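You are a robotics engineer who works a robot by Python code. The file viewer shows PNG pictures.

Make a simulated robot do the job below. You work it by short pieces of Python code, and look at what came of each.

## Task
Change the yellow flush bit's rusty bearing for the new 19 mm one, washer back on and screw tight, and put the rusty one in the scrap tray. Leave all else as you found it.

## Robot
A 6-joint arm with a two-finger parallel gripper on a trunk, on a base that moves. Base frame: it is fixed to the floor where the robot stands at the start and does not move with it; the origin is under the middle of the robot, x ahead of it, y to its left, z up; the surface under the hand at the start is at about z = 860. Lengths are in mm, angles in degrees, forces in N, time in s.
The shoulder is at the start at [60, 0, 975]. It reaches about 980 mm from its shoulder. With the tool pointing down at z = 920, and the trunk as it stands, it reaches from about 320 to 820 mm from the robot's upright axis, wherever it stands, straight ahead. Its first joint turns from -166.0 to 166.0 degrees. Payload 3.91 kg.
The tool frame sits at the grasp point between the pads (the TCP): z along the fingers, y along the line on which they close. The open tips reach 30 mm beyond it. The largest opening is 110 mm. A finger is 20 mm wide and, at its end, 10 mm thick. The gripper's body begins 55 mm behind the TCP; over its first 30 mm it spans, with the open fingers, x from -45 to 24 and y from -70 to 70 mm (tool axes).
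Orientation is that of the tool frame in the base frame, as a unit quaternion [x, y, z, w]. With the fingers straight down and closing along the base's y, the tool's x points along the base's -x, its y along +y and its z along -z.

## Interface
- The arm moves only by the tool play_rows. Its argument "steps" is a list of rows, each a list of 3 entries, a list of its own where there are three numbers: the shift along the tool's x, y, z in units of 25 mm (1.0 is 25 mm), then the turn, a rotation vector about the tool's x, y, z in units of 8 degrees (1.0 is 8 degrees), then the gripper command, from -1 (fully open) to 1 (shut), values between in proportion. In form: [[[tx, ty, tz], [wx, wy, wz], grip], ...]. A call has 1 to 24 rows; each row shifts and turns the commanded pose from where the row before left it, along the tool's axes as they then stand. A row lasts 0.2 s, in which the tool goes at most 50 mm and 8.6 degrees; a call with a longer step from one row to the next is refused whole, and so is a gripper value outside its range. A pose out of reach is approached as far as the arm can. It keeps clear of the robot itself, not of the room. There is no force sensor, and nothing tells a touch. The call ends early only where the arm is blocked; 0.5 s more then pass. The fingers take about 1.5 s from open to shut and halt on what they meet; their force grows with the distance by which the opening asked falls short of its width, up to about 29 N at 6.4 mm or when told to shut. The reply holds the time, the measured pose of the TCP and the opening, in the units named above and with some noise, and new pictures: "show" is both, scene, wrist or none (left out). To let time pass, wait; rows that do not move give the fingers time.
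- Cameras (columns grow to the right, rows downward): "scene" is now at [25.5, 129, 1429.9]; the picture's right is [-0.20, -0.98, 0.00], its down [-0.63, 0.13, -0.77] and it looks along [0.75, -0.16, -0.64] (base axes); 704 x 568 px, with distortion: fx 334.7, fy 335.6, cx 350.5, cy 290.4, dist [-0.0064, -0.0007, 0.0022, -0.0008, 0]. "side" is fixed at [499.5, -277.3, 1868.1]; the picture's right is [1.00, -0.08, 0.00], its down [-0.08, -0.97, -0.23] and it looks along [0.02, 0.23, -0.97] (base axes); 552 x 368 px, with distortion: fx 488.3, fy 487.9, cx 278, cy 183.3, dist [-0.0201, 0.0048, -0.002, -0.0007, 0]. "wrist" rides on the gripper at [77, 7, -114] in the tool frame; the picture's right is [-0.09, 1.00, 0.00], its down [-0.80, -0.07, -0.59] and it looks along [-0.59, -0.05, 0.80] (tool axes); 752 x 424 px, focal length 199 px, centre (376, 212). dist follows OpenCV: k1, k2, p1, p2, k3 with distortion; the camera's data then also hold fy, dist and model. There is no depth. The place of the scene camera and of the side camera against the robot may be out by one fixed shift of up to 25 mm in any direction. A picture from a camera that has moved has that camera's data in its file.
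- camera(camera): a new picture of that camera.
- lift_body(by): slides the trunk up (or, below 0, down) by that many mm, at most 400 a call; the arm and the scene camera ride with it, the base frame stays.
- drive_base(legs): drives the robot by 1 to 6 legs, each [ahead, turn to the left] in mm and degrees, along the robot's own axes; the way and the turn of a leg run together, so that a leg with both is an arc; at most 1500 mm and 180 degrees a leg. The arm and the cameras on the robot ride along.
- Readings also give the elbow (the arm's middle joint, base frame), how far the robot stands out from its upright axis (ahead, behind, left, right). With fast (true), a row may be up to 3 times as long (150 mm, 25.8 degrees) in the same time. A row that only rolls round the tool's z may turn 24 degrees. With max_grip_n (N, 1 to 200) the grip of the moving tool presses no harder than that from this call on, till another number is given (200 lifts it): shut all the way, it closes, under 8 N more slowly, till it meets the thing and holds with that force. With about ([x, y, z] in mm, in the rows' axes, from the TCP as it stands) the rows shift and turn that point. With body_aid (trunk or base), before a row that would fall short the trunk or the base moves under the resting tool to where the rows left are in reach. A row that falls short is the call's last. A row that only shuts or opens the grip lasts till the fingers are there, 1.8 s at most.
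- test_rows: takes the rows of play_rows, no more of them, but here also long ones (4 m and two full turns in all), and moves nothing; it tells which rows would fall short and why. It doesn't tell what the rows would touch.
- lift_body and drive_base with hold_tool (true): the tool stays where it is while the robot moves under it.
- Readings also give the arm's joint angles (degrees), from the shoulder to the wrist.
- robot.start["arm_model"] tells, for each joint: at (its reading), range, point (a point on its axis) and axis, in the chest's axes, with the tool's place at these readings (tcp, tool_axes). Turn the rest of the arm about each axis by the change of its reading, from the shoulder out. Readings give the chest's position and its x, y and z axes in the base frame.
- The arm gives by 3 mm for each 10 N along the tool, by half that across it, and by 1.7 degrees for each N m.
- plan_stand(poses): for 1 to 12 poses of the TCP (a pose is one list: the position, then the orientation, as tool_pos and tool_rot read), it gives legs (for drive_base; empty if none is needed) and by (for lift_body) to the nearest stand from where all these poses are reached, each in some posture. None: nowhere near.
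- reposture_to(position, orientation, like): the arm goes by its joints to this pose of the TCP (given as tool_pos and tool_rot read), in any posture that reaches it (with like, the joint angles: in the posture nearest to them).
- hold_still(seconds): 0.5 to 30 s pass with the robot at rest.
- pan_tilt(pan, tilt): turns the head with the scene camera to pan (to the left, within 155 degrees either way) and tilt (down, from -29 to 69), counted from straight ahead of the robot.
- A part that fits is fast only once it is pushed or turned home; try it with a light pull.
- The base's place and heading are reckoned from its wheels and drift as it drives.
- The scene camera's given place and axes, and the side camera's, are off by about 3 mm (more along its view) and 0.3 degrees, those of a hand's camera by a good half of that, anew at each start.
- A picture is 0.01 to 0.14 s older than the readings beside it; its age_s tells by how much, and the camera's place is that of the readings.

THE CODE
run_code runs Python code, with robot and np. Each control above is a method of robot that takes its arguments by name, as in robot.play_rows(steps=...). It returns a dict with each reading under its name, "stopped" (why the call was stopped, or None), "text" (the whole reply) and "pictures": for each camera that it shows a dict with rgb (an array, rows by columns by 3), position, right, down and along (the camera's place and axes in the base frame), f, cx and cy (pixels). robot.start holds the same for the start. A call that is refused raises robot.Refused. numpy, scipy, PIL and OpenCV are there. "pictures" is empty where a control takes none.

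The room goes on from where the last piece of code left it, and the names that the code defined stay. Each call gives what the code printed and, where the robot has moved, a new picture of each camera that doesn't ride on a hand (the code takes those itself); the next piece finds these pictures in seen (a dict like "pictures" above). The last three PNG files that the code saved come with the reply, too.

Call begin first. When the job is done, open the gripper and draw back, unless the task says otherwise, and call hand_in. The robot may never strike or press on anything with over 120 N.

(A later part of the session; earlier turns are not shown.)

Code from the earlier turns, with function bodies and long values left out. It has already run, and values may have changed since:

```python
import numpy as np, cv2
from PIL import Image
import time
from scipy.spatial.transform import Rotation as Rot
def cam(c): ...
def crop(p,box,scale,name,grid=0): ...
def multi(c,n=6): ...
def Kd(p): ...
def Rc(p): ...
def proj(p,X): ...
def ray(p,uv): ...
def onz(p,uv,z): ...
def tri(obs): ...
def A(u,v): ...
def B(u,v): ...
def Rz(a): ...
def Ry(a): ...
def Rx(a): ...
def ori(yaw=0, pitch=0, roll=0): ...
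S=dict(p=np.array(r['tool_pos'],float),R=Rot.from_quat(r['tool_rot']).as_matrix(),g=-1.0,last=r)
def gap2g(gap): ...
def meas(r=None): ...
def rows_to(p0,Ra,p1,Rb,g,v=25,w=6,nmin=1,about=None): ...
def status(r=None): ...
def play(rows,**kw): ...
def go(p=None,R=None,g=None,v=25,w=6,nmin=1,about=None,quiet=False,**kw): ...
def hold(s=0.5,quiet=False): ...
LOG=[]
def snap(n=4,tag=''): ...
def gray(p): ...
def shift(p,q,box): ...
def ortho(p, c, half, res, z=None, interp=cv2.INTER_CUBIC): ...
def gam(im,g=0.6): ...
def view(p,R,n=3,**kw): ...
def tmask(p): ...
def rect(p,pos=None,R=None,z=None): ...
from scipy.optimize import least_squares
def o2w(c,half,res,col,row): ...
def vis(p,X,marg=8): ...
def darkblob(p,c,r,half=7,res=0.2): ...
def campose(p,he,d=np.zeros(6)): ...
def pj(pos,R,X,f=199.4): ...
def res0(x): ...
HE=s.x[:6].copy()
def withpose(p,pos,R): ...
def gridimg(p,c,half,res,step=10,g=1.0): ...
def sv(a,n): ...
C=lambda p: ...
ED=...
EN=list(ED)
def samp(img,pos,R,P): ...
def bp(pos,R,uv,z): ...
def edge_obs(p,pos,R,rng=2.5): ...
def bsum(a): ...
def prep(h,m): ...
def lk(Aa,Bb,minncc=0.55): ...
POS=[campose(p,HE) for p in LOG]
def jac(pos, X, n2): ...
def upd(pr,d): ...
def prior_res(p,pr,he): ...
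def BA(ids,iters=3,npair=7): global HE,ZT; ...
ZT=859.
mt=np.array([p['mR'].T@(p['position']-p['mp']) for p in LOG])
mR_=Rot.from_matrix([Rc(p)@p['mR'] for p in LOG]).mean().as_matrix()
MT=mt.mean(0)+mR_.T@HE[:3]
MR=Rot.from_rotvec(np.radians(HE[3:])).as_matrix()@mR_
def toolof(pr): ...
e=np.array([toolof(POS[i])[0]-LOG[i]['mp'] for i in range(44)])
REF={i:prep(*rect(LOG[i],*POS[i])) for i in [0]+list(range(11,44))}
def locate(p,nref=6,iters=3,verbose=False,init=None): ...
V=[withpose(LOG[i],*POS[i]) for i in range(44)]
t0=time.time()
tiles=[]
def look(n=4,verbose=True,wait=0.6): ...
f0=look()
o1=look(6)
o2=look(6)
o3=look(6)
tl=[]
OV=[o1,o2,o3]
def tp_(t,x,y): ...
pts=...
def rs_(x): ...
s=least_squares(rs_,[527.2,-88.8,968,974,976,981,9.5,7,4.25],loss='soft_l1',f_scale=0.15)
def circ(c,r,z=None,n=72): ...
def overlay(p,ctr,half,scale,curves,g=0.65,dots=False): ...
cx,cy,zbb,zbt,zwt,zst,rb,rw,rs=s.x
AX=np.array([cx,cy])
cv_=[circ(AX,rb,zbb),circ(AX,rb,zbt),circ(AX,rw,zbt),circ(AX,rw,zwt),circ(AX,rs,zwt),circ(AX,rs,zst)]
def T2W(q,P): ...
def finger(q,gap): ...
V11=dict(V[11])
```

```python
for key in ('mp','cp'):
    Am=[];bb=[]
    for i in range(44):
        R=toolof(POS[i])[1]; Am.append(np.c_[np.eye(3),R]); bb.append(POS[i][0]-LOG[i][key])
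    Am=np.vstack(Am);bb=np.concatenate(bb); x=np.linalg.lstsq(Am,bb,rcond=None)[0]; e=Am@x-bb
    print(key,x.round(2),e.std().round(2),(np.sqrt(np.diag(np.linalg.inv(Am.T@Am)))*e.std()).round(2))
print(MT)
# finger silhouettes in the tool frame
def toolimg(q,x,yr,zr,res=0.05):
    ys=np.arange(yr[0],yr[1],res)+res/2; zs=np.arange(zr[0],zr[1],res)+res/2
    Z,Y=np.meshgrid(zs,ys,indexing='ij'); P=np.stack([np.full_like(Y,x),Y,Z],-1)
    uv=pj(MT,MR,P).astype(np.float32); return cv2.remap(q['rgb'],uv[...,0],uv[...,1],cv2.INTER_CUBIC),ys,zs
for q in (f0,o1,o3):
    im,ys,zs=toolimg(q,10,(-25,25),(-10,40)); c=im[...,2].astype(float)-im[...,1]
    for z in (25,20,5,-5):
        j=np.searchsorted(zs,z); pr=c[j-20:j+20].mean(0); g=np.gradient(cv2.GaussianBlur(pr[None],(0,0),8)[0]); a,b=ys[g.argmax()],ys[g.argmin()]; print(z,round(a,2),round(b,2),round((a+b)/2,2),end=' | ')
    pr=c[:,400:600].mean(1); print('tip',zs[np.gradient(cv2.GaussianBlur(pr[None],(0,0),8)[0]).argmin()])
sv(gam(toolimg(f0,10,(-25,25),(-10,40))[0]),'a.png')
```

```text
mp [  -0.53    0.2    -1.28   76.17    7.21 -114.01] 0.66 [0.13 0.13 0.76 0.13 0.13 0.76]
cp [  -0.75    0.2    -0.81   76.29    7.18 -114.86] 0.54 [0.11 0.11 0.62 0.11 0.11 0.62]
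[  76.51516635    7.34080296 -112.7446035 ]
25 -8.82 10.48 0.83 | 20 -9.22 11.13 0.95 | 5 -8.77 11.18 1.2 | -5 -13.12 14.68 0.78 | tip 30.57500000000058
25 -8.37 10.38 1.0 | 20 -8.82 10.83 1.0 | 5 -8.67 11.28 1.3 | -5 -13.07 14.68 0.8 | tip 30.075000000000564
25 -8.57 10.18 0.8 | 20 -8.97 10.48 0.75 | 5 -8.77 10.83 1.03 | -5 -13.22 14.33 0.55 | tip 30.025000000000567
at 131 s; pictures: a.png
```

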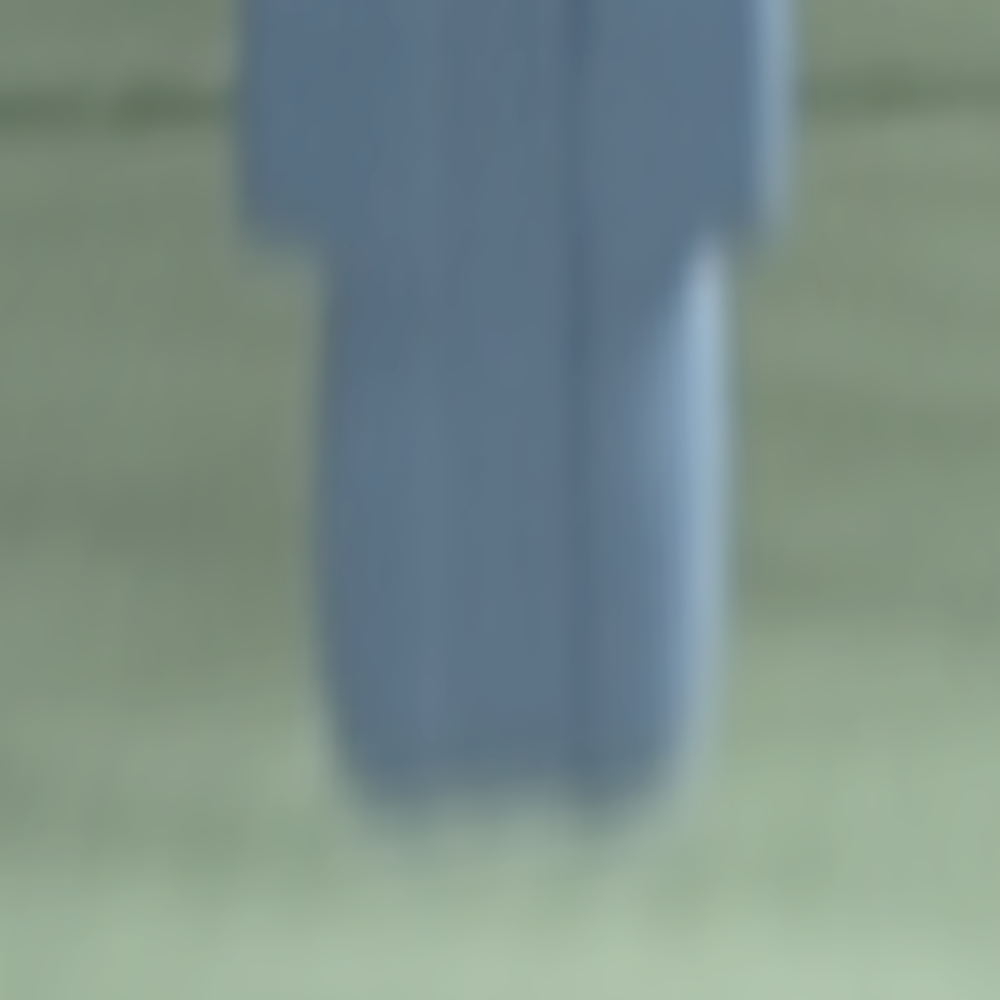

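```python
MT=np.array([76.25,7.19,-113.5])
go([592,-135,1030],quiet=True); go([560,-20,1030],quiet=True); go([560,-20,905],quiet=True)
for z in (893,891,890,889,888,887,886,885):
    go([560,-20,z],quiet=True,v=6); q=look(2,False); print(z,q['tp'].round(2),q['mp'],q['sd'].round(2))
    if q['tp'][2]-z>4.0: break
go([560,-20,920],quiet=True)
```

```text
893 [559.42 -20.36 893.47] [560.1 -21.1 894.3] [0.07 0.12 0.07]
891 [559.68 -20.35 891.65] [561.1 -20.3 892.4] [0.07 0.11 0.07]
890 [559.75 -20.31 890.33] [560.7 -20.5 890.8] [0.07 0.12 0.07]
889 [559.95 -20.31 889.19] [561.6 -20.7 889.9] [0.07 0.11 0.07]
888 [559.94 -20.25 889.17] [561.6 -20.7 889.9] [0.07 0.11 0.06]
887 [559.9  -20.35 889.18] [561.5 -20.7 889.9] [0.07 0.11 0.07]
886 [559.77 -20.18 889.09] [561.4 -20.6 889.9] [0.07 0.12 0.07]
885 [559.78 -20.2  889.11] [561.5 -20.6 889.9] [0.07 0.12 0.07]
at 145 s; pictures: scene, side
```

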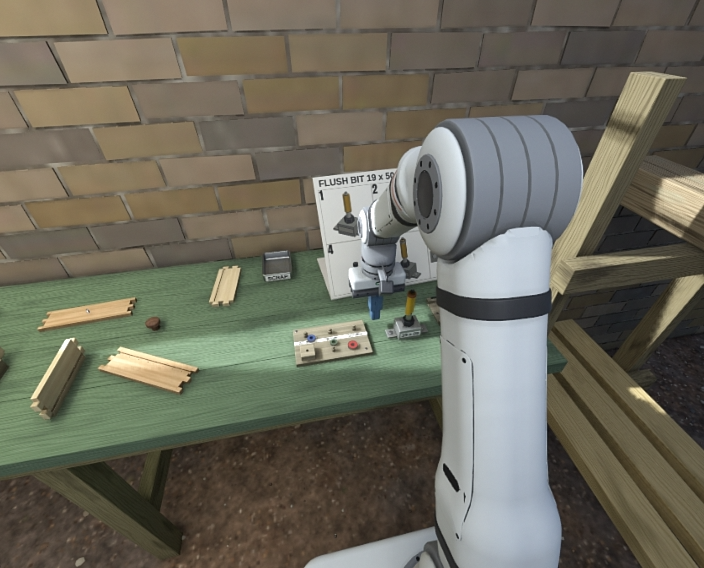

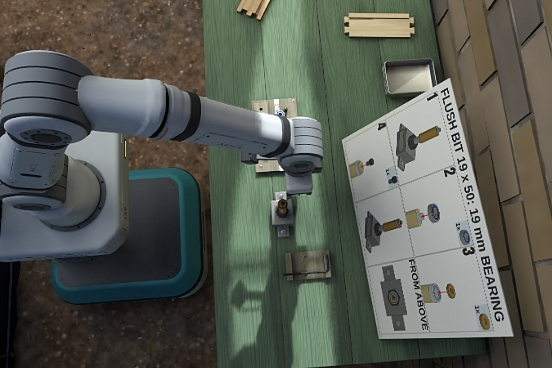

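```python
MT=np.array([76.25,7.19,-114.0])
def servo(p,R=None,pt=None,tol=0.15,n=5,v=20,verbose=True,axes=(1,1,1),rot=False):
    # bring tool point pt (tool frame) to world p
    R=S['R'] if R is None else R; pt=np.zeros(3) if pt is None else np.array(pt,float); p=np.array(p,float); axes=np.array(axes)
    if np.linalg.norm(p-R@pt-S['p'])>2.5 or np.abs(R-S['R']).max()>1e-3: go(p-R@pt+np.array([0,0,-0.3]),R,quiet=True,v=v)
    for i in range(n):
        q=look(2,False,0.5); e=(p-(q['tp']+q['tR']@pt))*axes
        if np.abs(e).max()<tol or i==n-1: break
        go(S['p']+e,quiet=True)
    if verbose: print('servo',i,'err',(-e).round(2),'cmd off',(q['tp']-S['p']).round(2),'rot',np.degrees(Rot.from_matrix(q['tR']@S['R'].T).as_rotvec()).round(2),'sd',q['sd'].round(2),'gap',q['gap'])
    return q
def grip(gap,**kw):
    g=1.0 if gap<=0 else gap2g(gap)
    r=play([[[0,0,0],[0,0,0],g]],**kw); return r['finger_gap']
def roll(deg,step=20,g=None,dz=0):
    # turn about the vertical through the TCP (positive = anticlockwise from above)
    n=int(np.ceil(abs(deg)/step)); g=S['g'] if g is None else g
    return play([[[0,0,-dz/n/25],[0,0,-deg/n/8],g]]*n)
def yaw(): return np.degrees(np.arctan2(-S['R'][1,0],-S['R'][0,0]))
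go([560,-20,1035],quiet=True); grip(14)
tl=[]
for a in (0,90,-90,0):
    go([AX[0],AX[1],1022],ori(a),quiet=True)
    q=servo([AX[0],AX[1],1017],ori(a))
    tl.append(overlay(q,[AX[0],AX[1],984],(30,36),7,cv_[3:]+finger(q,q['gap']),dots=False))
sv(np.hstack(tl),'a.png')
```

```text
servo 4 err [ 0.06 -0.3  -0.78] cmd off [-0.16 -0.6  -0.39] rot [-0.    0.22  0.01] sd [0.12 0.11 0.08] gap 14.0
servo 4 err [-1.06  0.13  0.42] cmd off [-0.24 -0.09  0.23] rot [0.26 0.06 0.09] sd [0.13 0.15 0.07] gap 14.0
servo 4 err [-0.53 -0.35 -0.5 ] cmd off [-0.79 -0.35  1.14] rot [0.02 0.2  0.29] sd [0.13 0.16 0.06] gap 14.0
servo 4 err [-0.   -0.03 -0.18] cmd off [-1.13 -0.26  1.  ] rot [-0.07 -0.02  0.2 ] sd [0.12 0.11 0.08] gap 14.0
at 181 s; pictures: scene, side, a.png
```

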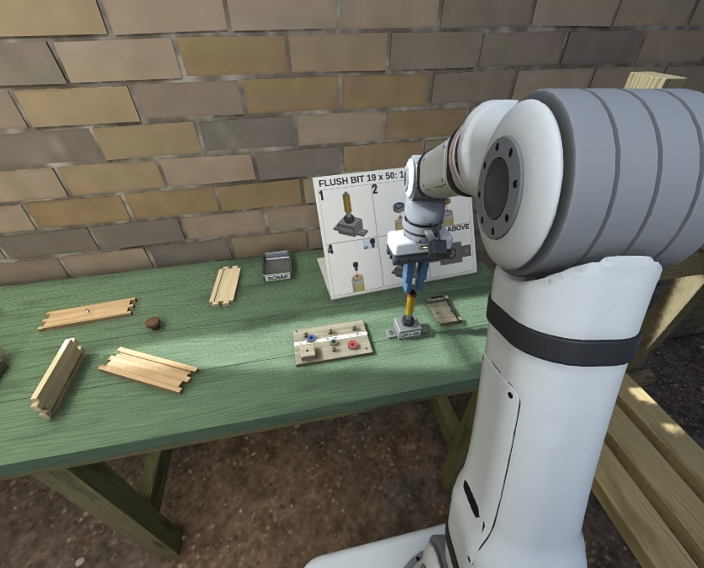

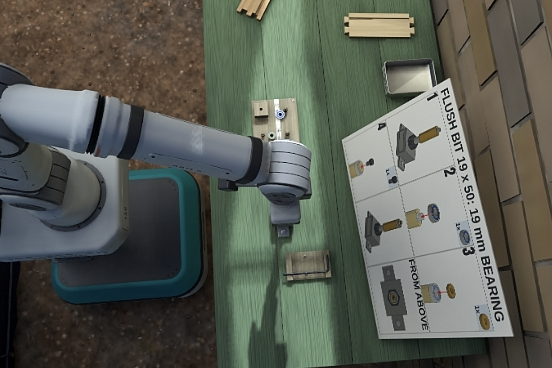

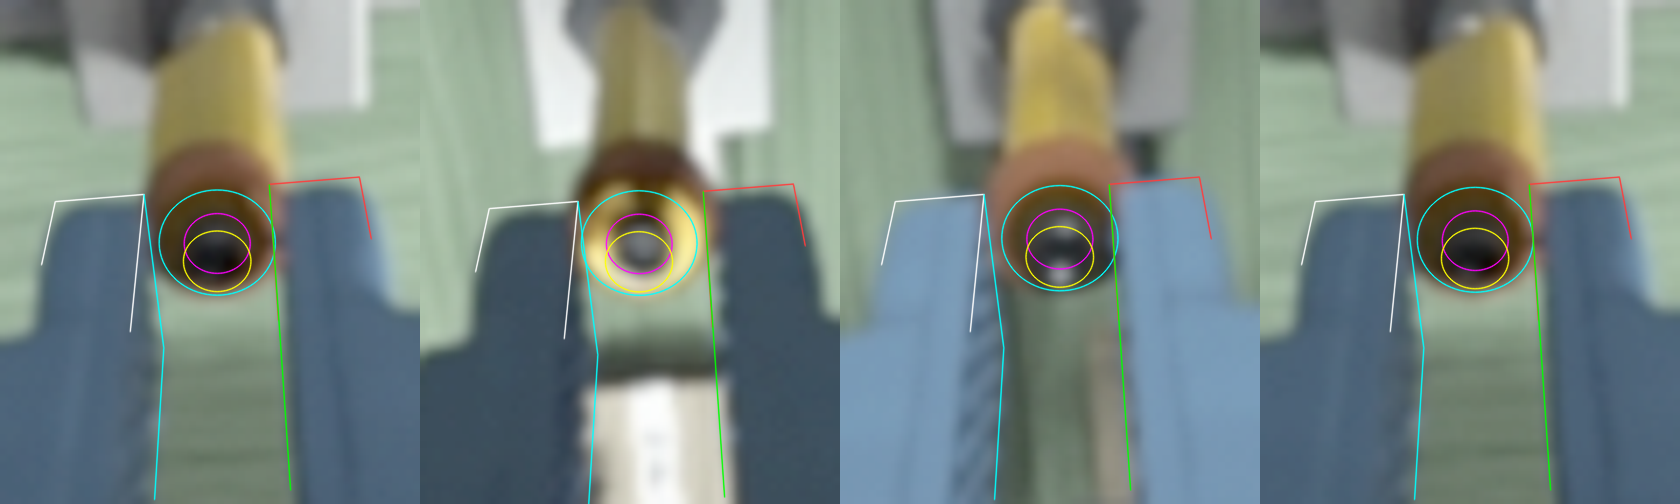

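```python
go(S['p']+[0,0,6],quiet=True)
p0=S['p'].copy()
for ax in range(3):
    print('axis',ax)
    for d in (0,0.25,0.5,0.75,1.0,1.25,1.0,0.75,0.5,0.25,0):
        go(p0+np.eye(3)[ax]*d,quiet=True); q=look(2,False,0.5); print(d,(q['tp']-p0).round(2),(q['mp']-p0).round(1),q['J'])
```

```text
axis 0
0 [-0.91 -0.13  0.9 ] [-0.2  0.   2. ] [ 10.7  13.    0.  102.8   0.   64.1 -11. ]
0.25 [-0.92 -0.14  0.92] [-0.2  0.   2. ] [ 10.7  13.    0.  102.8   0.   64.1 -11. ]
0.5 [-0.93 -0.18  0.91] [-0.2  0.   2. ] [ 10.7  13.    0.  102.8   0.   64.1 -11. ]
0.75 [-0.32  0.19  1.34] [ 0.1 -0.2  2.4] [ 10.7  13.1   0.  102.6   0.   64.2 -10.9]
1.0 [-0.31  0.31  1.32] [ 0.1 -0.2  2.4] [ 10.7  13.1   0.  102.6   0.   64.2 -10.9]
1.25 [-0.31  0.2   1.33] [ 0.1 -0.2  2.4] [ 10.7  13.1   0.  102.6   0.   64.2 -10.9]
1.0 [-0.31  0.21  1.32] [ 0.1 -0.2  2.4] [ 10.7  13.1   0.  102.6   0.   64.2 -10.9]
0.75 [-0.31  0.22  1.34] [ 0.1 -0.2  2.4] [ 10.7  13.1   0.  102.6   0.   64.2 -10.9]
0.5 [-0.3   0.23  1.32] [ 0.1 -0.2  2.4] [ 10.7  13.1   0.  102.6   0.   64.2 -10.9]
0.25 [-0.31  0.22  1.33] [ 0.1 -0.2  2.4] [ 10.7  13.1   0.  102.6   0.   64.2 -10.9]
0 [-0.3   0.31  1.33] [ 0.1 -0.2  2.4] [ 10.7  13.1   0.  102.6   0.   64.2 -10.9]
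axis 1
0 [-0.31  0.21  1.33] [ 0.1 -0.2  2.4] [ 10.7  13.1   0.  102.6   0.   64.2 -10.9]
0.25 [-0.31  0.26  1.32] [ 0.1 -0.2  2.4] [ 10.7  13.1   0.  102.6   0.   64.2 -10.9]
0.5 [-0.3   0.24  1.33] [ 0.1 -0.2  2.4] [ 10.7  13.1   0.  102.6   0.   64.2 -10.9]
0.75 [-0.31  0.28  1.34] [ 0.1 -0.2  2.4] [ 10.7  13.1   0.  102.6   0.   64.2 -10.9]
1.0 [-0.31  0.18  1.32] [ 0.1 -0.2  2.4] [ 10.7  13.1   0.  102.6   0.   64.2 -10.9]
1.25 [-0.65  0.33  0.9 ] [-0.3 -0.1  2. ] [ 10.7  13.1   0.  102.7   0.   64.1 -10.9]
1.0 [-0.65  0.37  0.89] [-0.3 -0.1  2. ] [ 10.7  13.1   0.  102.7   0.   64.1 -10.9]
0.75 [-0.64  0.34  0.87] [-0.3 -0.1  2. ] [ 10.7  13.1   0.  102.7   0.   64.1 -10.9]
0.5 [-0.65  0.31  0.88] [-0.3 -0.1  2. ] [ 10.7  13.1   0.  102.7   0.   64.1 -10.9]
0.25 [-0.65  0.36  0.87] [-0.3 -0.1  2. ] [ 10.7  13.1   0.  102.7   0.   64.1 -10.9]
0 [-0.56 -0.11  1.02] [0.3 0.6 1.5] [ 10.7  13.1   0.  102.7   0.   64.2 -11. ]
axis 2
0 [-0.57 -0.15  1.04] [0.3 0.6 1.5] [ 10.7  13.1   0.  102.7   0.   64.2 -11. ]
0.25 [-0.57 -0.1   1.07] [0.3 0.6 1.5] [ 10.7  13.1   0.  102.7   0.   64.2 -11. ]
0.5 [-0.57 -0.08  1.04] [0.3 0.6 1.5] [ 10.7  13.1   0.  102.7   0.   64.2 -11. ]
0.75 [-0.58 -0.21  1.08] [0.3 0.6 1.5] [ 10.7  13.1   0.  102.7   0.   64.2 -11. ]
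1.0 [-0.24 -0.29  1.9 ] [-0.2 -0.3  2.8] [ 10.7  13.    0.  102.6   0.   64.3 -10.9]
1.25 [-0.24 -0.37  1.89] [-0.2 -0.3  2.7] [ 10.7  13.    0.  102.6   0.   64.3 -10.9]
1.0 [-1.43 -0.85  1.31] [-1.3 -0.5  2.1] [ 10.8  13.    0.  102.8   0.   64.2 -11.1]
0.75 [-1.42 -0.88  1.36] [-1.3 -0.5  2.1] [ 10.8  13.    0.  102.8   0.   64.2 -11.1]
0.5 [-1.3  -0.87  1.1 ] [-1.1 -0.5  1.9] [ 10.8  13.    0.  102.8   0.   64.2 -11.1]
0.25 [-0.64 -0.1   1.01] [-0.5  0.1  2.1] [ 10.7  13.    0.  102.8   0.   64.1 -10.9]
0 [-0.65 -0.11  1.06] [-0.5  0.1  2.1] [ 10.7  13.    0.  102.8   0.   64.1 -10.9]
at 210 s; pictures: scene, side
```

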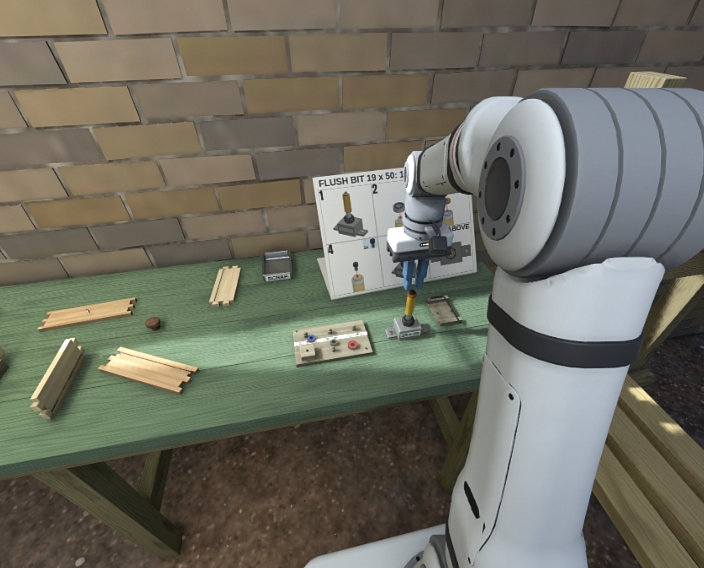

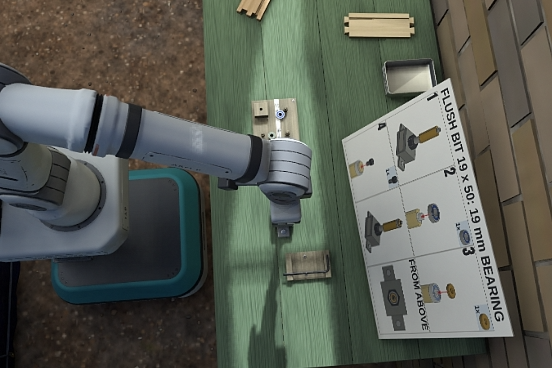

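```python
for st in (1.2,2.0,4.0):
    E=[]
    for k in (1,2,3,4,3,2,1,0,1,2,1,0):
        go(p0+[0,0,k*st],quiet=True); q=look(1,False,0.5); E.append(q['tp']-S['p'])
    E=np.array(E); print(st); print(E.T.round(2)); print('std',E.std(0).round(2),'incr',np.diff(E,axis=0).std(0).round(2))
```

```text
1.2
[[-0.74 -0.43 -1.43 -0.34 -0.37 -0.36 -0.    0.22 -0.24 -1.04 -0.17 -0.51]
 [-1.08 -0.05  0.23 -0.02  0.16  0.24  0.02 -0.    0.24  0.27 -0.82 -0.72]
 [ 0.62  1.16  0.78  0.73  0.68  1.91  1.83  1.26  1.17  0.82  0.79  0.36]]
std [0.43 0.45 0.46] incr [0.62 0.48 0.48]
2.0
[[-0.36 -0.07 -0.69 -0.81 -0.53 -0.42 -0.53 -0.02  0.32  0.35  0.4  -0.4 ]
 [-0.76 -0.24 -0.04  0.04 -0.   -0.11 -0.07 -0.13  0.48  0.48  0.48  0.7 ]
 [ 0.12  0.88  0.66  1.42  1.56  1.37  1.05  1.34  1.45  1.16  1.36  1.19]]
std [0.4  0.39 0.39] incr [0.38 0.23 0.37]
4.0
[[-0.15 -0.   -0.29 -0.28 -0.17 -0.11 -0.45 -0.09 -0.95 -0.94 -0.48 -0.67]
 [ 0.67  0.9   1.1   1.03  0.04 -0.08 -0.09 -0.1   0.21  0.34  0.06  0.2 ]
 [ 0.36  1.06  0.8   0.6   1.27  1.1   1.01  0.78  0.49  0.34  0.59  1.4 ]]
std [0.31 0.43 0.34] incr [0.35 0.34 0.41]
at 247 s; pictures: scene, side
```

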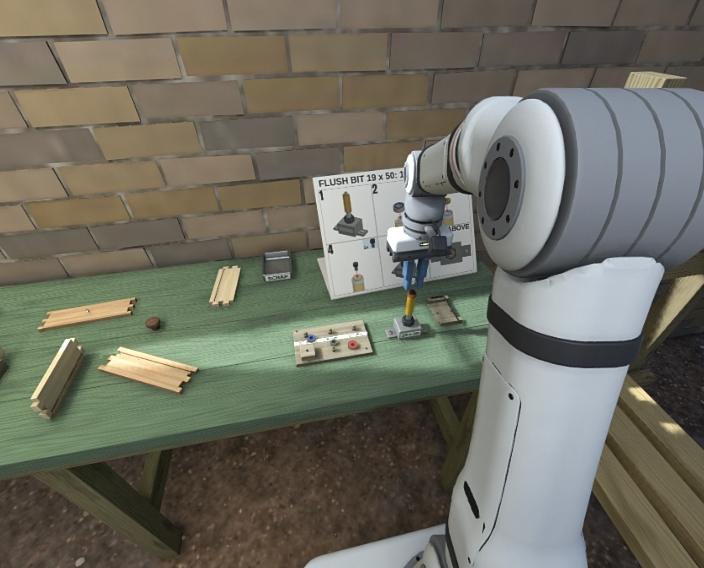

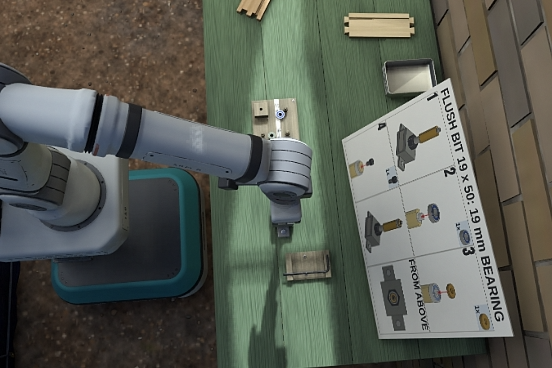

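```python
def lift(by):
    r=robot.lift_body(by=float(by)); S['last']=r; S['p']=S['p']+[0,0,by]
    if r['stopped']: print('STOP',r['text'])
    return r
q=look(2,False); print((q['tp']-S['p']).round(2),q['J'])
for by in (3,2,1,0.5,0.5,-0.5,-1,-2,-3):
    r=lift(by); q=look(2,False,0.5); print(by,(q['tp']-S['p']).round(2),q['J'],r['chest position'],r['t'])
for d in (2,-2,2,-2):
    r=go(S['p']+[0,0,d],quiet=True); q=look(2,False,0.5); print('arm',d,(q['tp']-S['p']).round(2),q['J'],r['chest position'])
```

```text
[-0.68  0.26  1.42] [ 10.7  13.    0.  102.7   0.   64.2 -10.9]
3 [-0.17  0.19  1.23] [ 10.7  13.1   0.  102.7   0.   64.2 -10.9] [-0.1, -1.1, 977.2] 248.0
2 [-0.09  0.24  1.  ] [ 10.7  13.    0.  102.5   0.   64.4 -10.9] [-0.2, -1.1, 977.1] 249.1
1 [-0.98  0.43  0.83] [ 10.7  12.9   0.  102.6   0.   64.5 -10.9] [-0.3, -1.1, 977.1] 250.1
0.5 [-0.79  0.5   1.08] [ 10.7  13.    0.  102.8   0.   64.1 -10.9] [-0.2, 0.0, 981.5] 251.3
0.5 [-0.79  0.5   0.57] [ 10.7  13.    0.  102.8   0.   64.1 -10.9] [-0.3, 0.0, 981.4] 252.3
-0.5 [-0.78  0.55  1.07] [ 10.7  13.    0.  102.8   0.   64.1 -10.9] [-0.3, 0.0, 981.4] 253.3
-1 [-0.69  0.24  0.85] [ 10.7  13.1   0.  102.9   0.   63.9 -10.9] [-0.3, 0.0, 981.4] 254.4
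-2 [-0.48  0.48  1.06] [ 10.6  13.    0.  102.7   0.   64.2 -10.9] [0.7, 0.7, 977.4] 255.7
-3 [-0.53  0.49  1.22] [ 10.6  13.2   0.  103.    0.   63.8 -10.9] [0.8, 0.7, 977.5] 256.8
arm 2 [-0.24  0.54  1.04] [ 10.6  13.1   0.  102.8   0.   64.1 -10.9] [0.8, 0.7, 977.5]
arm -2 [-1.12  0.77  1.83] [ 10.6  13.    0.  103.    0.   63.9 -10.9] [0.8, 0.7, 977.5]
arm 2 [-0.96  0.66  0.69] [ 10.6  13.    0.  102.9   0.   64.  -10.9] [0.8, 0.7, 977.5]
arm -2 [-0.93  0.78  0.39] [ 10.6  13.1   0.  103.1   0.   63.7 -10.9] [0.9, 0.7, 977.5]
at 261 s; pictures: scene, side
```

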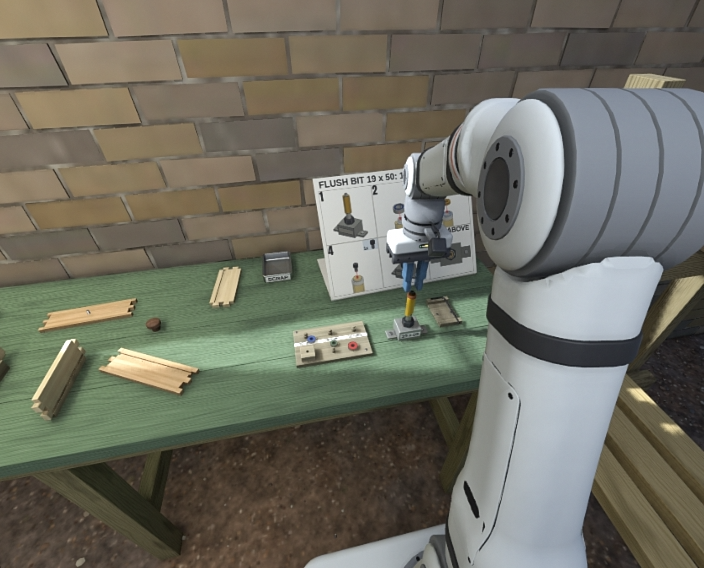

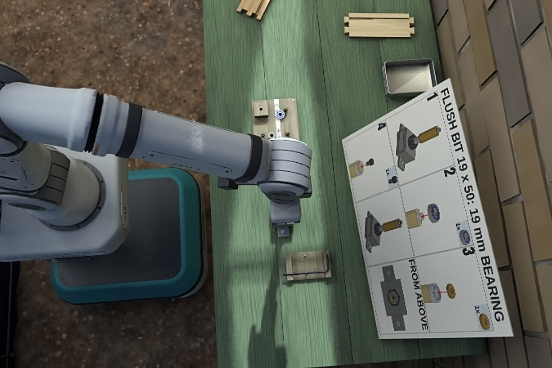

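```python
OFF=np.array([-0.5,0.3,1.0])
def servo(p,R=None,pt=None,tol=(0.3,0.3,0.4),n=10,v=20,verbose=True,jig=(0,0,1.5),nimg=2):
    global OFF
    R=S['R'] if R is None else R; pt=np.zeros(3) if pt is None else np.array(pt,float); p=np.array(p,float); tol=np.array(tol)*np.ones(3)
    go(p-R@pt-OFF,R,quiet=True,v=v); offs=[OFF.copy()]
    for i in range(n):
        q=look(nimg,False,0.5); cur=q['tp']+q['tR']@pt; e=cur-p; o=cur-(S['p']+R@pt); offs.append(o)
        if (np.abs(e)<tol).all() or i==n-1: break
        m=np.mean(offs[-6:],0); tgt=p-R@pt-(m+0.4*(o-m))
        if np.linalg.norm(tgt-S['p'])<1.2:
            mid=tgt+np.array(jig); play(rows_to(S['p'],R,mid,R,S['g'])+rows_to(mid,R,tgt,R,S['g']))
        else: go(tgt,quiet=True)
    OFF=np.mean(offs[-6:],0)
    if verbose: print('servo',i,'err',e.round(2),'off',OFF.round(2),'rot',np.degrees(Rot.from_matrix(q['tR']@S['R'].T).as_rotvec()).round(2),'sd',q['sd'].round(2),'gap',q['gap'])
    return q
def rep(q,tag=''):
    print(tag,'tool',q['tp'].round(2),'-cmd',(q['tp']-q['cp']).round(2),'rot-cmd',np.degrees(Rot.from_matrix(q['tR']@q['cR'].T).as_rotvec()).round(2),'gap',q['gap'],'t',S['last']['t'])
grip(18)
go([AX[0],AX[1],1018],ori(-30),quiet=True)
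q=servo([AX[0],AX[1],1010.7],v=5); rep(q,'before')
print(grip(0)); q=look(3,False); rep(q,'closed'); tl=[overlay(q,[AX[0],AX[1],984],(30,36),7,[])]
for a in (2,3,5,10,10):
    roll(a,5); q=look(2,False); rep(q,f'yaw {yaw():.0f}')
tl.append(overlay(q,[AX[0],AX[1],984],(30,36),7,[]))
grip(18); q=look(2,False); rep(q,'open')
sv(np.hstack(tl),'a.png')
def inspect(z=None,zc=925,n=6):
    # camera close over the bit
    go([S['p'][0],S['p'][1],max(S['p'][2],1035)],quiet=True); go([597,-92,1035],ori(0),quiet=True); go([597,-92,zc],quiet=True); return look(n,False)
i1=inspect()
sv(np.hstack([gridimg(o,[cx,cy,zst],6,0.02,2,0.5) for o in (o2,i1)]),'b.png')
```

```text
servo 0 err [0.15 0.24 0.27] off [-0.43  0.42  1.13] rot [-0.06  0.09  0.06] sd [0.1  0.12 0.08] gap 18.1
before tool [ 527.83  -88.72 1010.97] -cmd [-0.35  0.54  1.27] rot-cmd [-0.06  0.09  0.06] gap 18.1 t 264.4
7.3
closed tool [ 527.61  -89.42 1010.85] -cmd [-0.57 -0.16  1.15] rot-cmd [-0.11  0.13  0.06] gap 7.2 t 265.8
yaw -28 tool [ 527.46  -89.29 1010.86] -cmd [-0.72 -0.03  1.16] rot-cmd [-0.01  0.05  0.16] gap 7.2 t 266.9
yaw -25 tool [ 527.43  -89.26 1010.85] -cmd [-0.74  0.    1.15] rot-cmd [0.01 0.13 0.14] gap 7.2 t 268.5
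yaw -20 tool [ 527.6   -89.31 1010.93] -cmd [-0.58 -0.04  1.23] rot-cmd [-0.01  0.28  0.28] gap 7.4 t 269.7
yaw -10 tool [ 527.9   -89.54 1011.4 ] -cmd [-0.28 -0.28  1.7 ] rot-cmd [0.04 0.23 0.3 ] gap 6.6 t 271.0
yaw 0 tool [ 528.03  -89.42 1011.46] -cmd [-0.15 -0.15  1.76] rot-cmd [-0.23  0.22  0.28] gap 6.2 t 272.3
open tool [ 527.41  -89.46 1010.02] -cmd [-0.77 -0.19  0.32] rot-cmd [0.27 0.09 0.29] gap 18.3 t 274.8
at 279 s; pictures: scene, side, a.png, b.png
```

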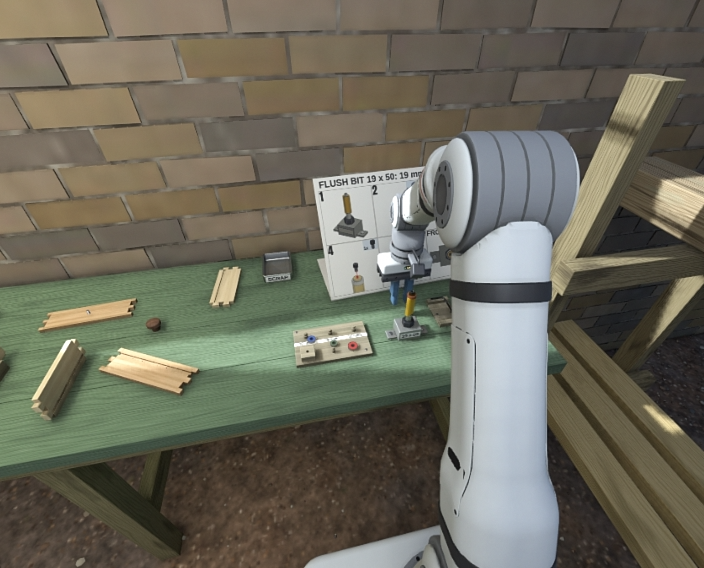

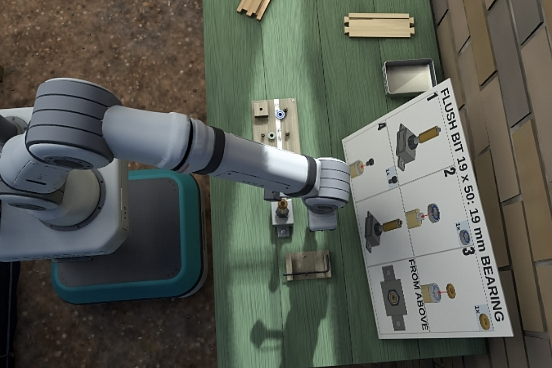

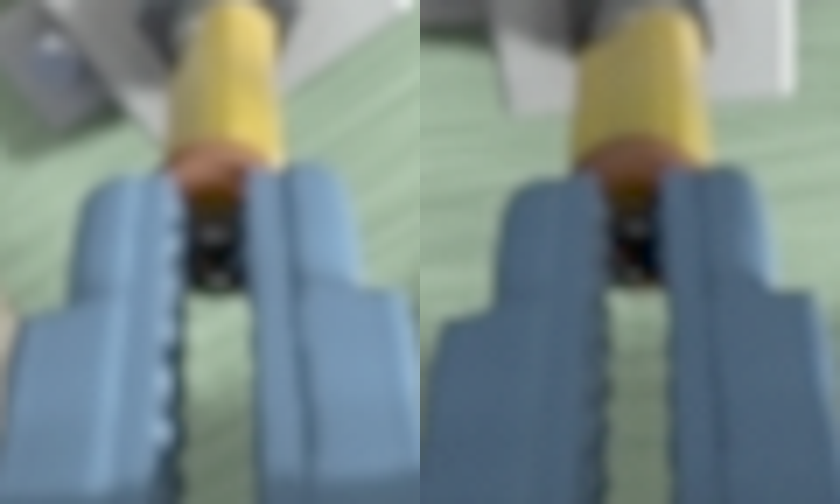

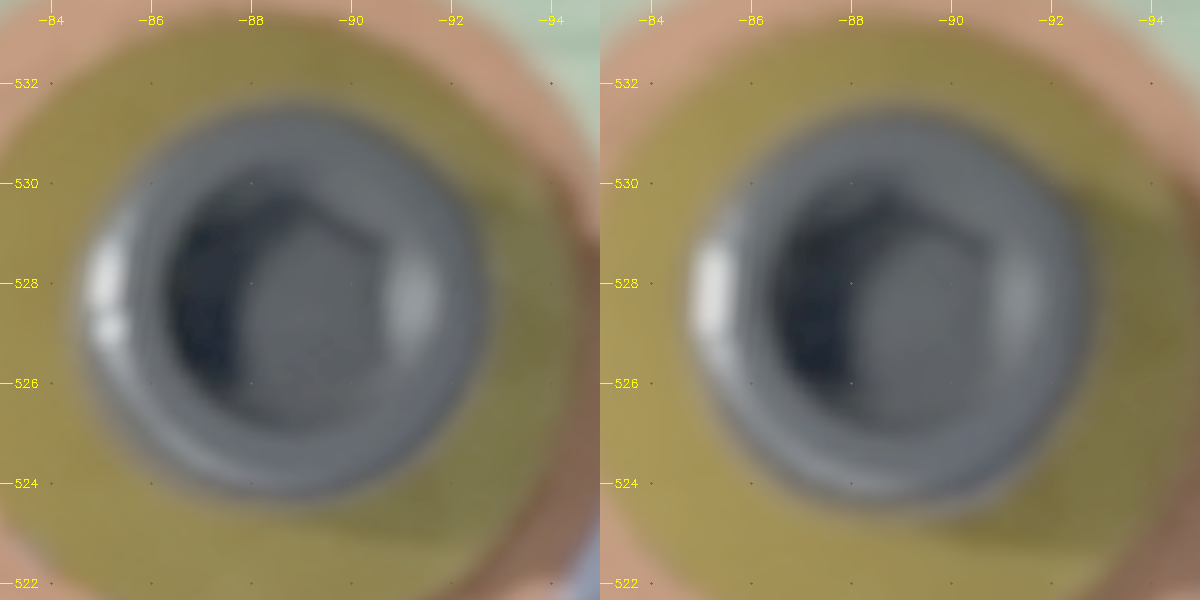

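```python
AM=robot.start['arm_model']
aP=np.array(AM['point']);aA=np.array(AM['axis']);a0=np.array(AM['at']);aR=np.array(AM['range'])
def fk(J,chest=None):
    chest=np.array(S['last']['chest position']) if chest is None else chest
    R=np.eye(3);t=np.zeros(3);pts=[]
    for i in range(7):
        pts.append(R@aP[i]+t+chest)
        if i==2: continue
        Ri=Rot.from_rotvec(aA[i]/np.linalg.norm(aA[i])*np.radians(J[i]-a0[i])).as_matrix()
        t=t+R@(aP[i]-Ri@aP[i]); R=R@Ri
    return R@np.array(AM['tcp'])+t+chest,R@np.array(AM['tool_axes']).T,np.array(pts)
def ik(p,R,J0):
    def f(x):
        J=np.insert(x,2,0); a,b,_=fk(J); return np.r_[a-p,Rot.from_matrix(b@R.T).as_rotvec()*200]
    s=least_squares(f,np.delete(np.array(J0,float),2)); return np.insert(s.x,2,0),np.abs(s.fun).max()
def ikpath(poses,J0=None,n=8,show=True):
    J=np.array(S['last']['joint angles']) if J0 is None else J0; p0,Ra=(S['p'],S['R']) if J0 is None else fk(J0)[:2]
    for p1,R1 in poses:
        p1=np.array(p1,float); rv=Rot.from_matrix(Ra.T@R1).as_rotvec(); m6=999;mx=0
        for k in range(1,n+1):
            Jn,e=ik(p0+(p1-p0)*k/n,Ra@Rot.from_rotvec(rv*k/n).as_matrix(),J); mx=max(mx,abs(Jn-J).max()); J=Jn; m6=min(m6,abs(J[5]))
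        bad=((J<aR[:,0]-1e-6)|(J>aR[:,1]+1e-6)).any(); P=fk(J)[2]
        if show: print(p1.round(0),'J',J.round(0),'min|J6|',round(m6),'maxstep',round(mx),'LIMIT' if bad else '','wrist',P[5].round(0),'elbow',P[3].round(0))
        p0,Ra=p1,R1
    return J
print(fk(S['last']['joint angles'])[0],S['last']['tool_pos'])
Rk=ori(-20,-35); pk=np.array([478,-203,940])-Rk@MT; print(pk)
ikpath([([597,-92,1040],ori(0)),([590,-240,1040],ori(-20)),(pk+[0,0,100],Rk),(pk,Rk)])
for P in ([10,55,30],[10,-55,30],[10,0,30],[24,70,-55],[24,-70,-55]): print(P,(pk+Rk@np.array(P)).round(0))
```

```text
[595.89121486 -90.63189268 926.88355633] [596.2, -91.9, 927.3]
[ 595.67875103 -253.48300076  890.35187022]
[ 597.  -92. 1040.] J [ 10.  22.   0.  88.  -0.  70. -10.] min|J6| 56 maxstep 2  wrist [ 597.  -92. 1245.] elbow [ 241.  -31. 1335.]
[ 590. -240. 1040.] J [24. 27.  0. 80. -0. 73. -4.] min|J6| 70 maxstep 2  wrist [ 590. -240. 1245.] elbow [ 258.  -89. 1316.]
[ 596. -253.  990.] J [ 27.  17.   0. 109.  12.  19. -17.] min|J6| 19 maxstep 7  wrist [ 485. -213. 1158.] elbow [ 200.  -69. 1348.]
[ 596. -253.  890.] J [ 27.  26.   0. 114.  40.   6. -45.] min|J6| 6 maxstep 8  wrist [ 485. -213. 1058.] elbow [ 249.  -94. 1320.]
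[10, 55, 30] [ 623. -205.  860.]
[10, -55, 30] [ 585. -308.  860.]
[10, 0, 30] [ 604. -257.  860.]
[24, 70, -55] [ 572. -170.  922.]
[24, -70, -55] [ 524. -302.  922.]
at 279 s; pictures: none, as the robot has not moved
```

```python
go([597,-92,1035],quiet=True); KV=[]
for p_,a in (([590,-215,925],0),([590,-280,915],0),([560,-290,915],0),([560,-250,925],-90),([565,-290,915],-90),([560,-300,915],-60)):
    if len(KV)==0: go([590,-215,1035],quiet=True)
    go(p_,ori(a),quiet=True); KV.append(look(6))
KV+= [o1,o2,o3]
for q in KV: print(q['position'].round(1))
for z,n in ((872,'a.png'),(876,'b.png')):
    sv(np.hstack([gridimg(q,[566,-210,z],(56,22),0.16,10,0.7) for q in [KV[0],KV[1],KV[2],KV[3],KV[4],o2]]),n)
```

```text
tool [ 589.52 -214.01  925.88] -cmd [-0.48  0.99  0.88] -meas [-1.1  1.2 -1.1] rot-cmd [0.26 0.06 0.3 ] sd [0.09 0.1  0.08] n 892 13 gap 18.3
tool [ 588.58 -279.43  916.1 ] -cmd [-1.42  0.57  1.1 ] -meas [-0.6 -0.1 -1. ] rot-cmd [0.24 0.11 0.29] sd [0.09 0.13 0.09] n 720 11 gap 18.3
tool [ 558.31 -288.62  916.02] -cmd [-1.69  1.38  1.02] -meas [-0.2  0.6 -1.5] rot-cmd [0.25 0.08 0.29] sd [0.08 0.12 0.09] n 732 10 gap 18.3
tool [ 560.23 -249.31  926.67] -cmd [0.23 0.69 1.67] -meas [ 0.6  0.8 -1.7] rot-cmd [0.07 0.05 0.25] sd [0.1  0.1  0.07] n 573 9 gap 18.3
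tool [ 564.67 -288.23  916.54] -cmd [-0.33  1.77  1.54] -meas [-0.4  0.8 -0.3] rot-cmd [-0.01  0.    0.34] sd [0.09 0.13 0.08] n 466 2 gap 18.3
tool [ 559.51 -298.04  915.97] -cmd [-0.49  1.96  0.97] -meas [ 0.5 -0.2 -2.3] rot-cmd [0.03 0.1  0.07] sd [0.09 0.17 0.06] n 435 3 gap 18.3
[ 513.4 -207.7 1040. ]
[ 512.5 -273.1 1030.3]
[ 482.2 -282.3 1030.2]
[ 567.2 -173.2 1040.8]
[ 571.4 -211.9 1030.5]
[ 527.7 -228.5 1030.1]
[ 515.7  -37.7 1039. ]
[ 521.1  -80.7 1033.5]
[ 517.2 -128.3 1037.4]
at 294 s; pictures: scene, side, a.png, b.png
```

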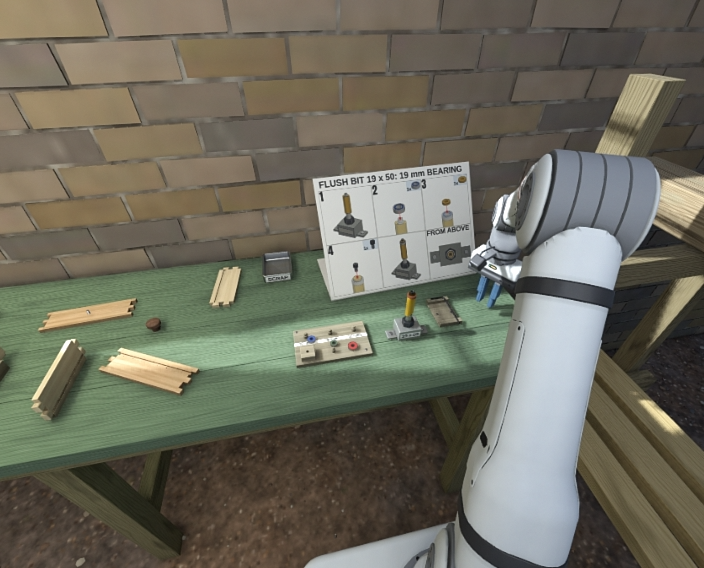

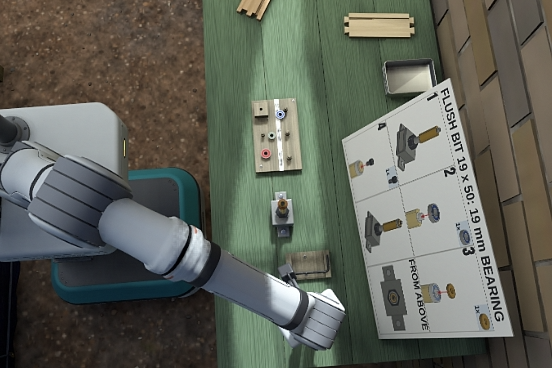

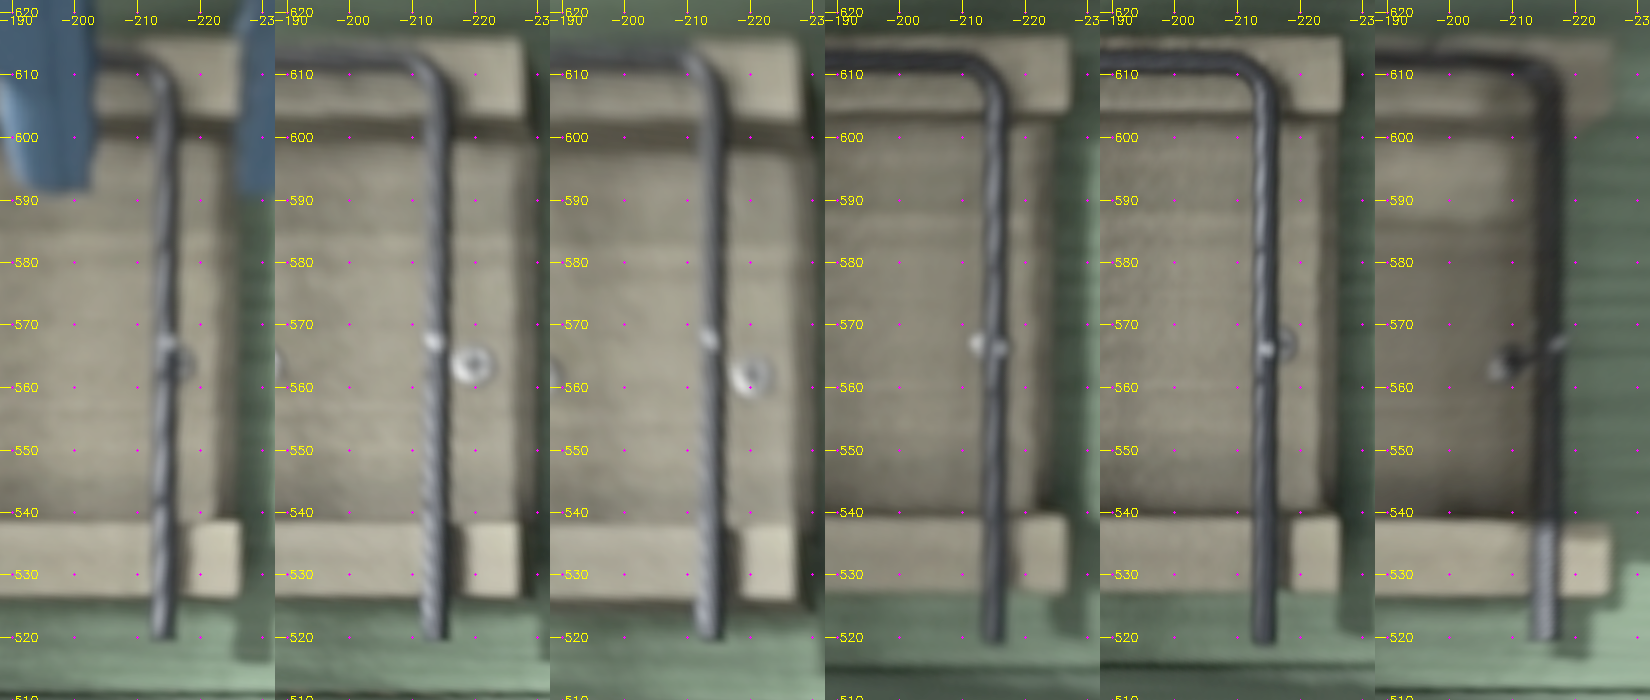

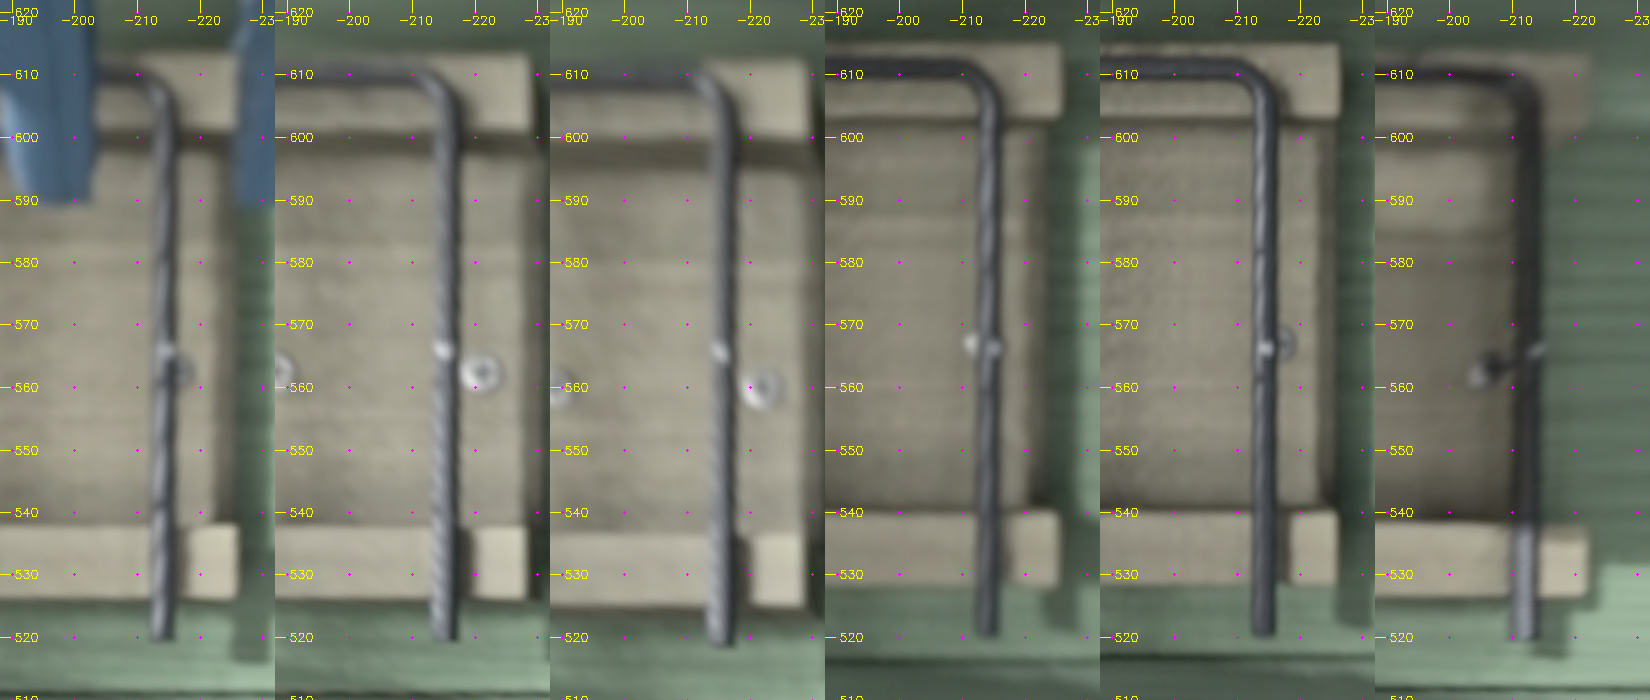

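```python
def prof(q,A_,B_,n=40,half=6,res=0.05):
    # profile across the line A-B, perpendicular to the sight line
    A_=np.array(A_,float);B_=np.array(B_,float); e=(B_-A_)/np.linalg.norm(B_-A_); v=(A_+B_)/2-q['position']; v-=e*(v@e); v/=np.linalg.norm(v); w=np.cross(e,v)
    ts=np.arange(-half,half,res); P=A_[None,None]+np.linspace(0,1,n)[:,None,None]*(B_-A_)+ts[None,:,None]*w
    im,_=samp(q['rgb'].astype(np.float32),q['position'],Rc(q),P); return ts,im.mean(0),v,w
W=900;Hh=170; rows_=[]
allq=[V[15],V[16],V[14],V[13]]+KV
for q in allq:
    row=[]
    for A_,B_ in (([542,-214.2,873.3],[556,-214.3,873.3]),([574,-214.5,873.3],[592,-214.6,873.3]),([611.3,-205,873.3],[611.4,-188,873.3])):
        ts,pr,v,w=prof(q,A_,B_); g=pr[:,0]; im=np.full((110,480,3),255,np.uint8)
        for t in range(-6,7): cv2.line(im,(240+t*40,0),(240+t*40,110),(200,200,200) if abs(t)!=2 else (255,150,150),1)
        cv2.polylines(im,[np.c_[240+ts*40,108-g*0.55].astype(np.int32)],False,(0,0,0),1,cv2.LINE_AA)
        d=np.gradient(g); a=ts[40:120][d[40:120].argmin()]; b=ts[120:200][d[120:200].argmax()]
        ang=np.degrees(np.arctan2(v[1] if abs(A_[0]-B_[0])>1 else v[0],-v[2]))
        cv2.putText(im,f'ang {ang:.0f} w {b-a:.2f} c {(a+b)/2:.2f}',(5,14),0,0.5,(200,0,0),1); row.append(im)
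    rows_.append(np.hstack(row))
sv(np.vstack(rows_),'a.png')
```

```text
at 294 s; pictures: a.png
```

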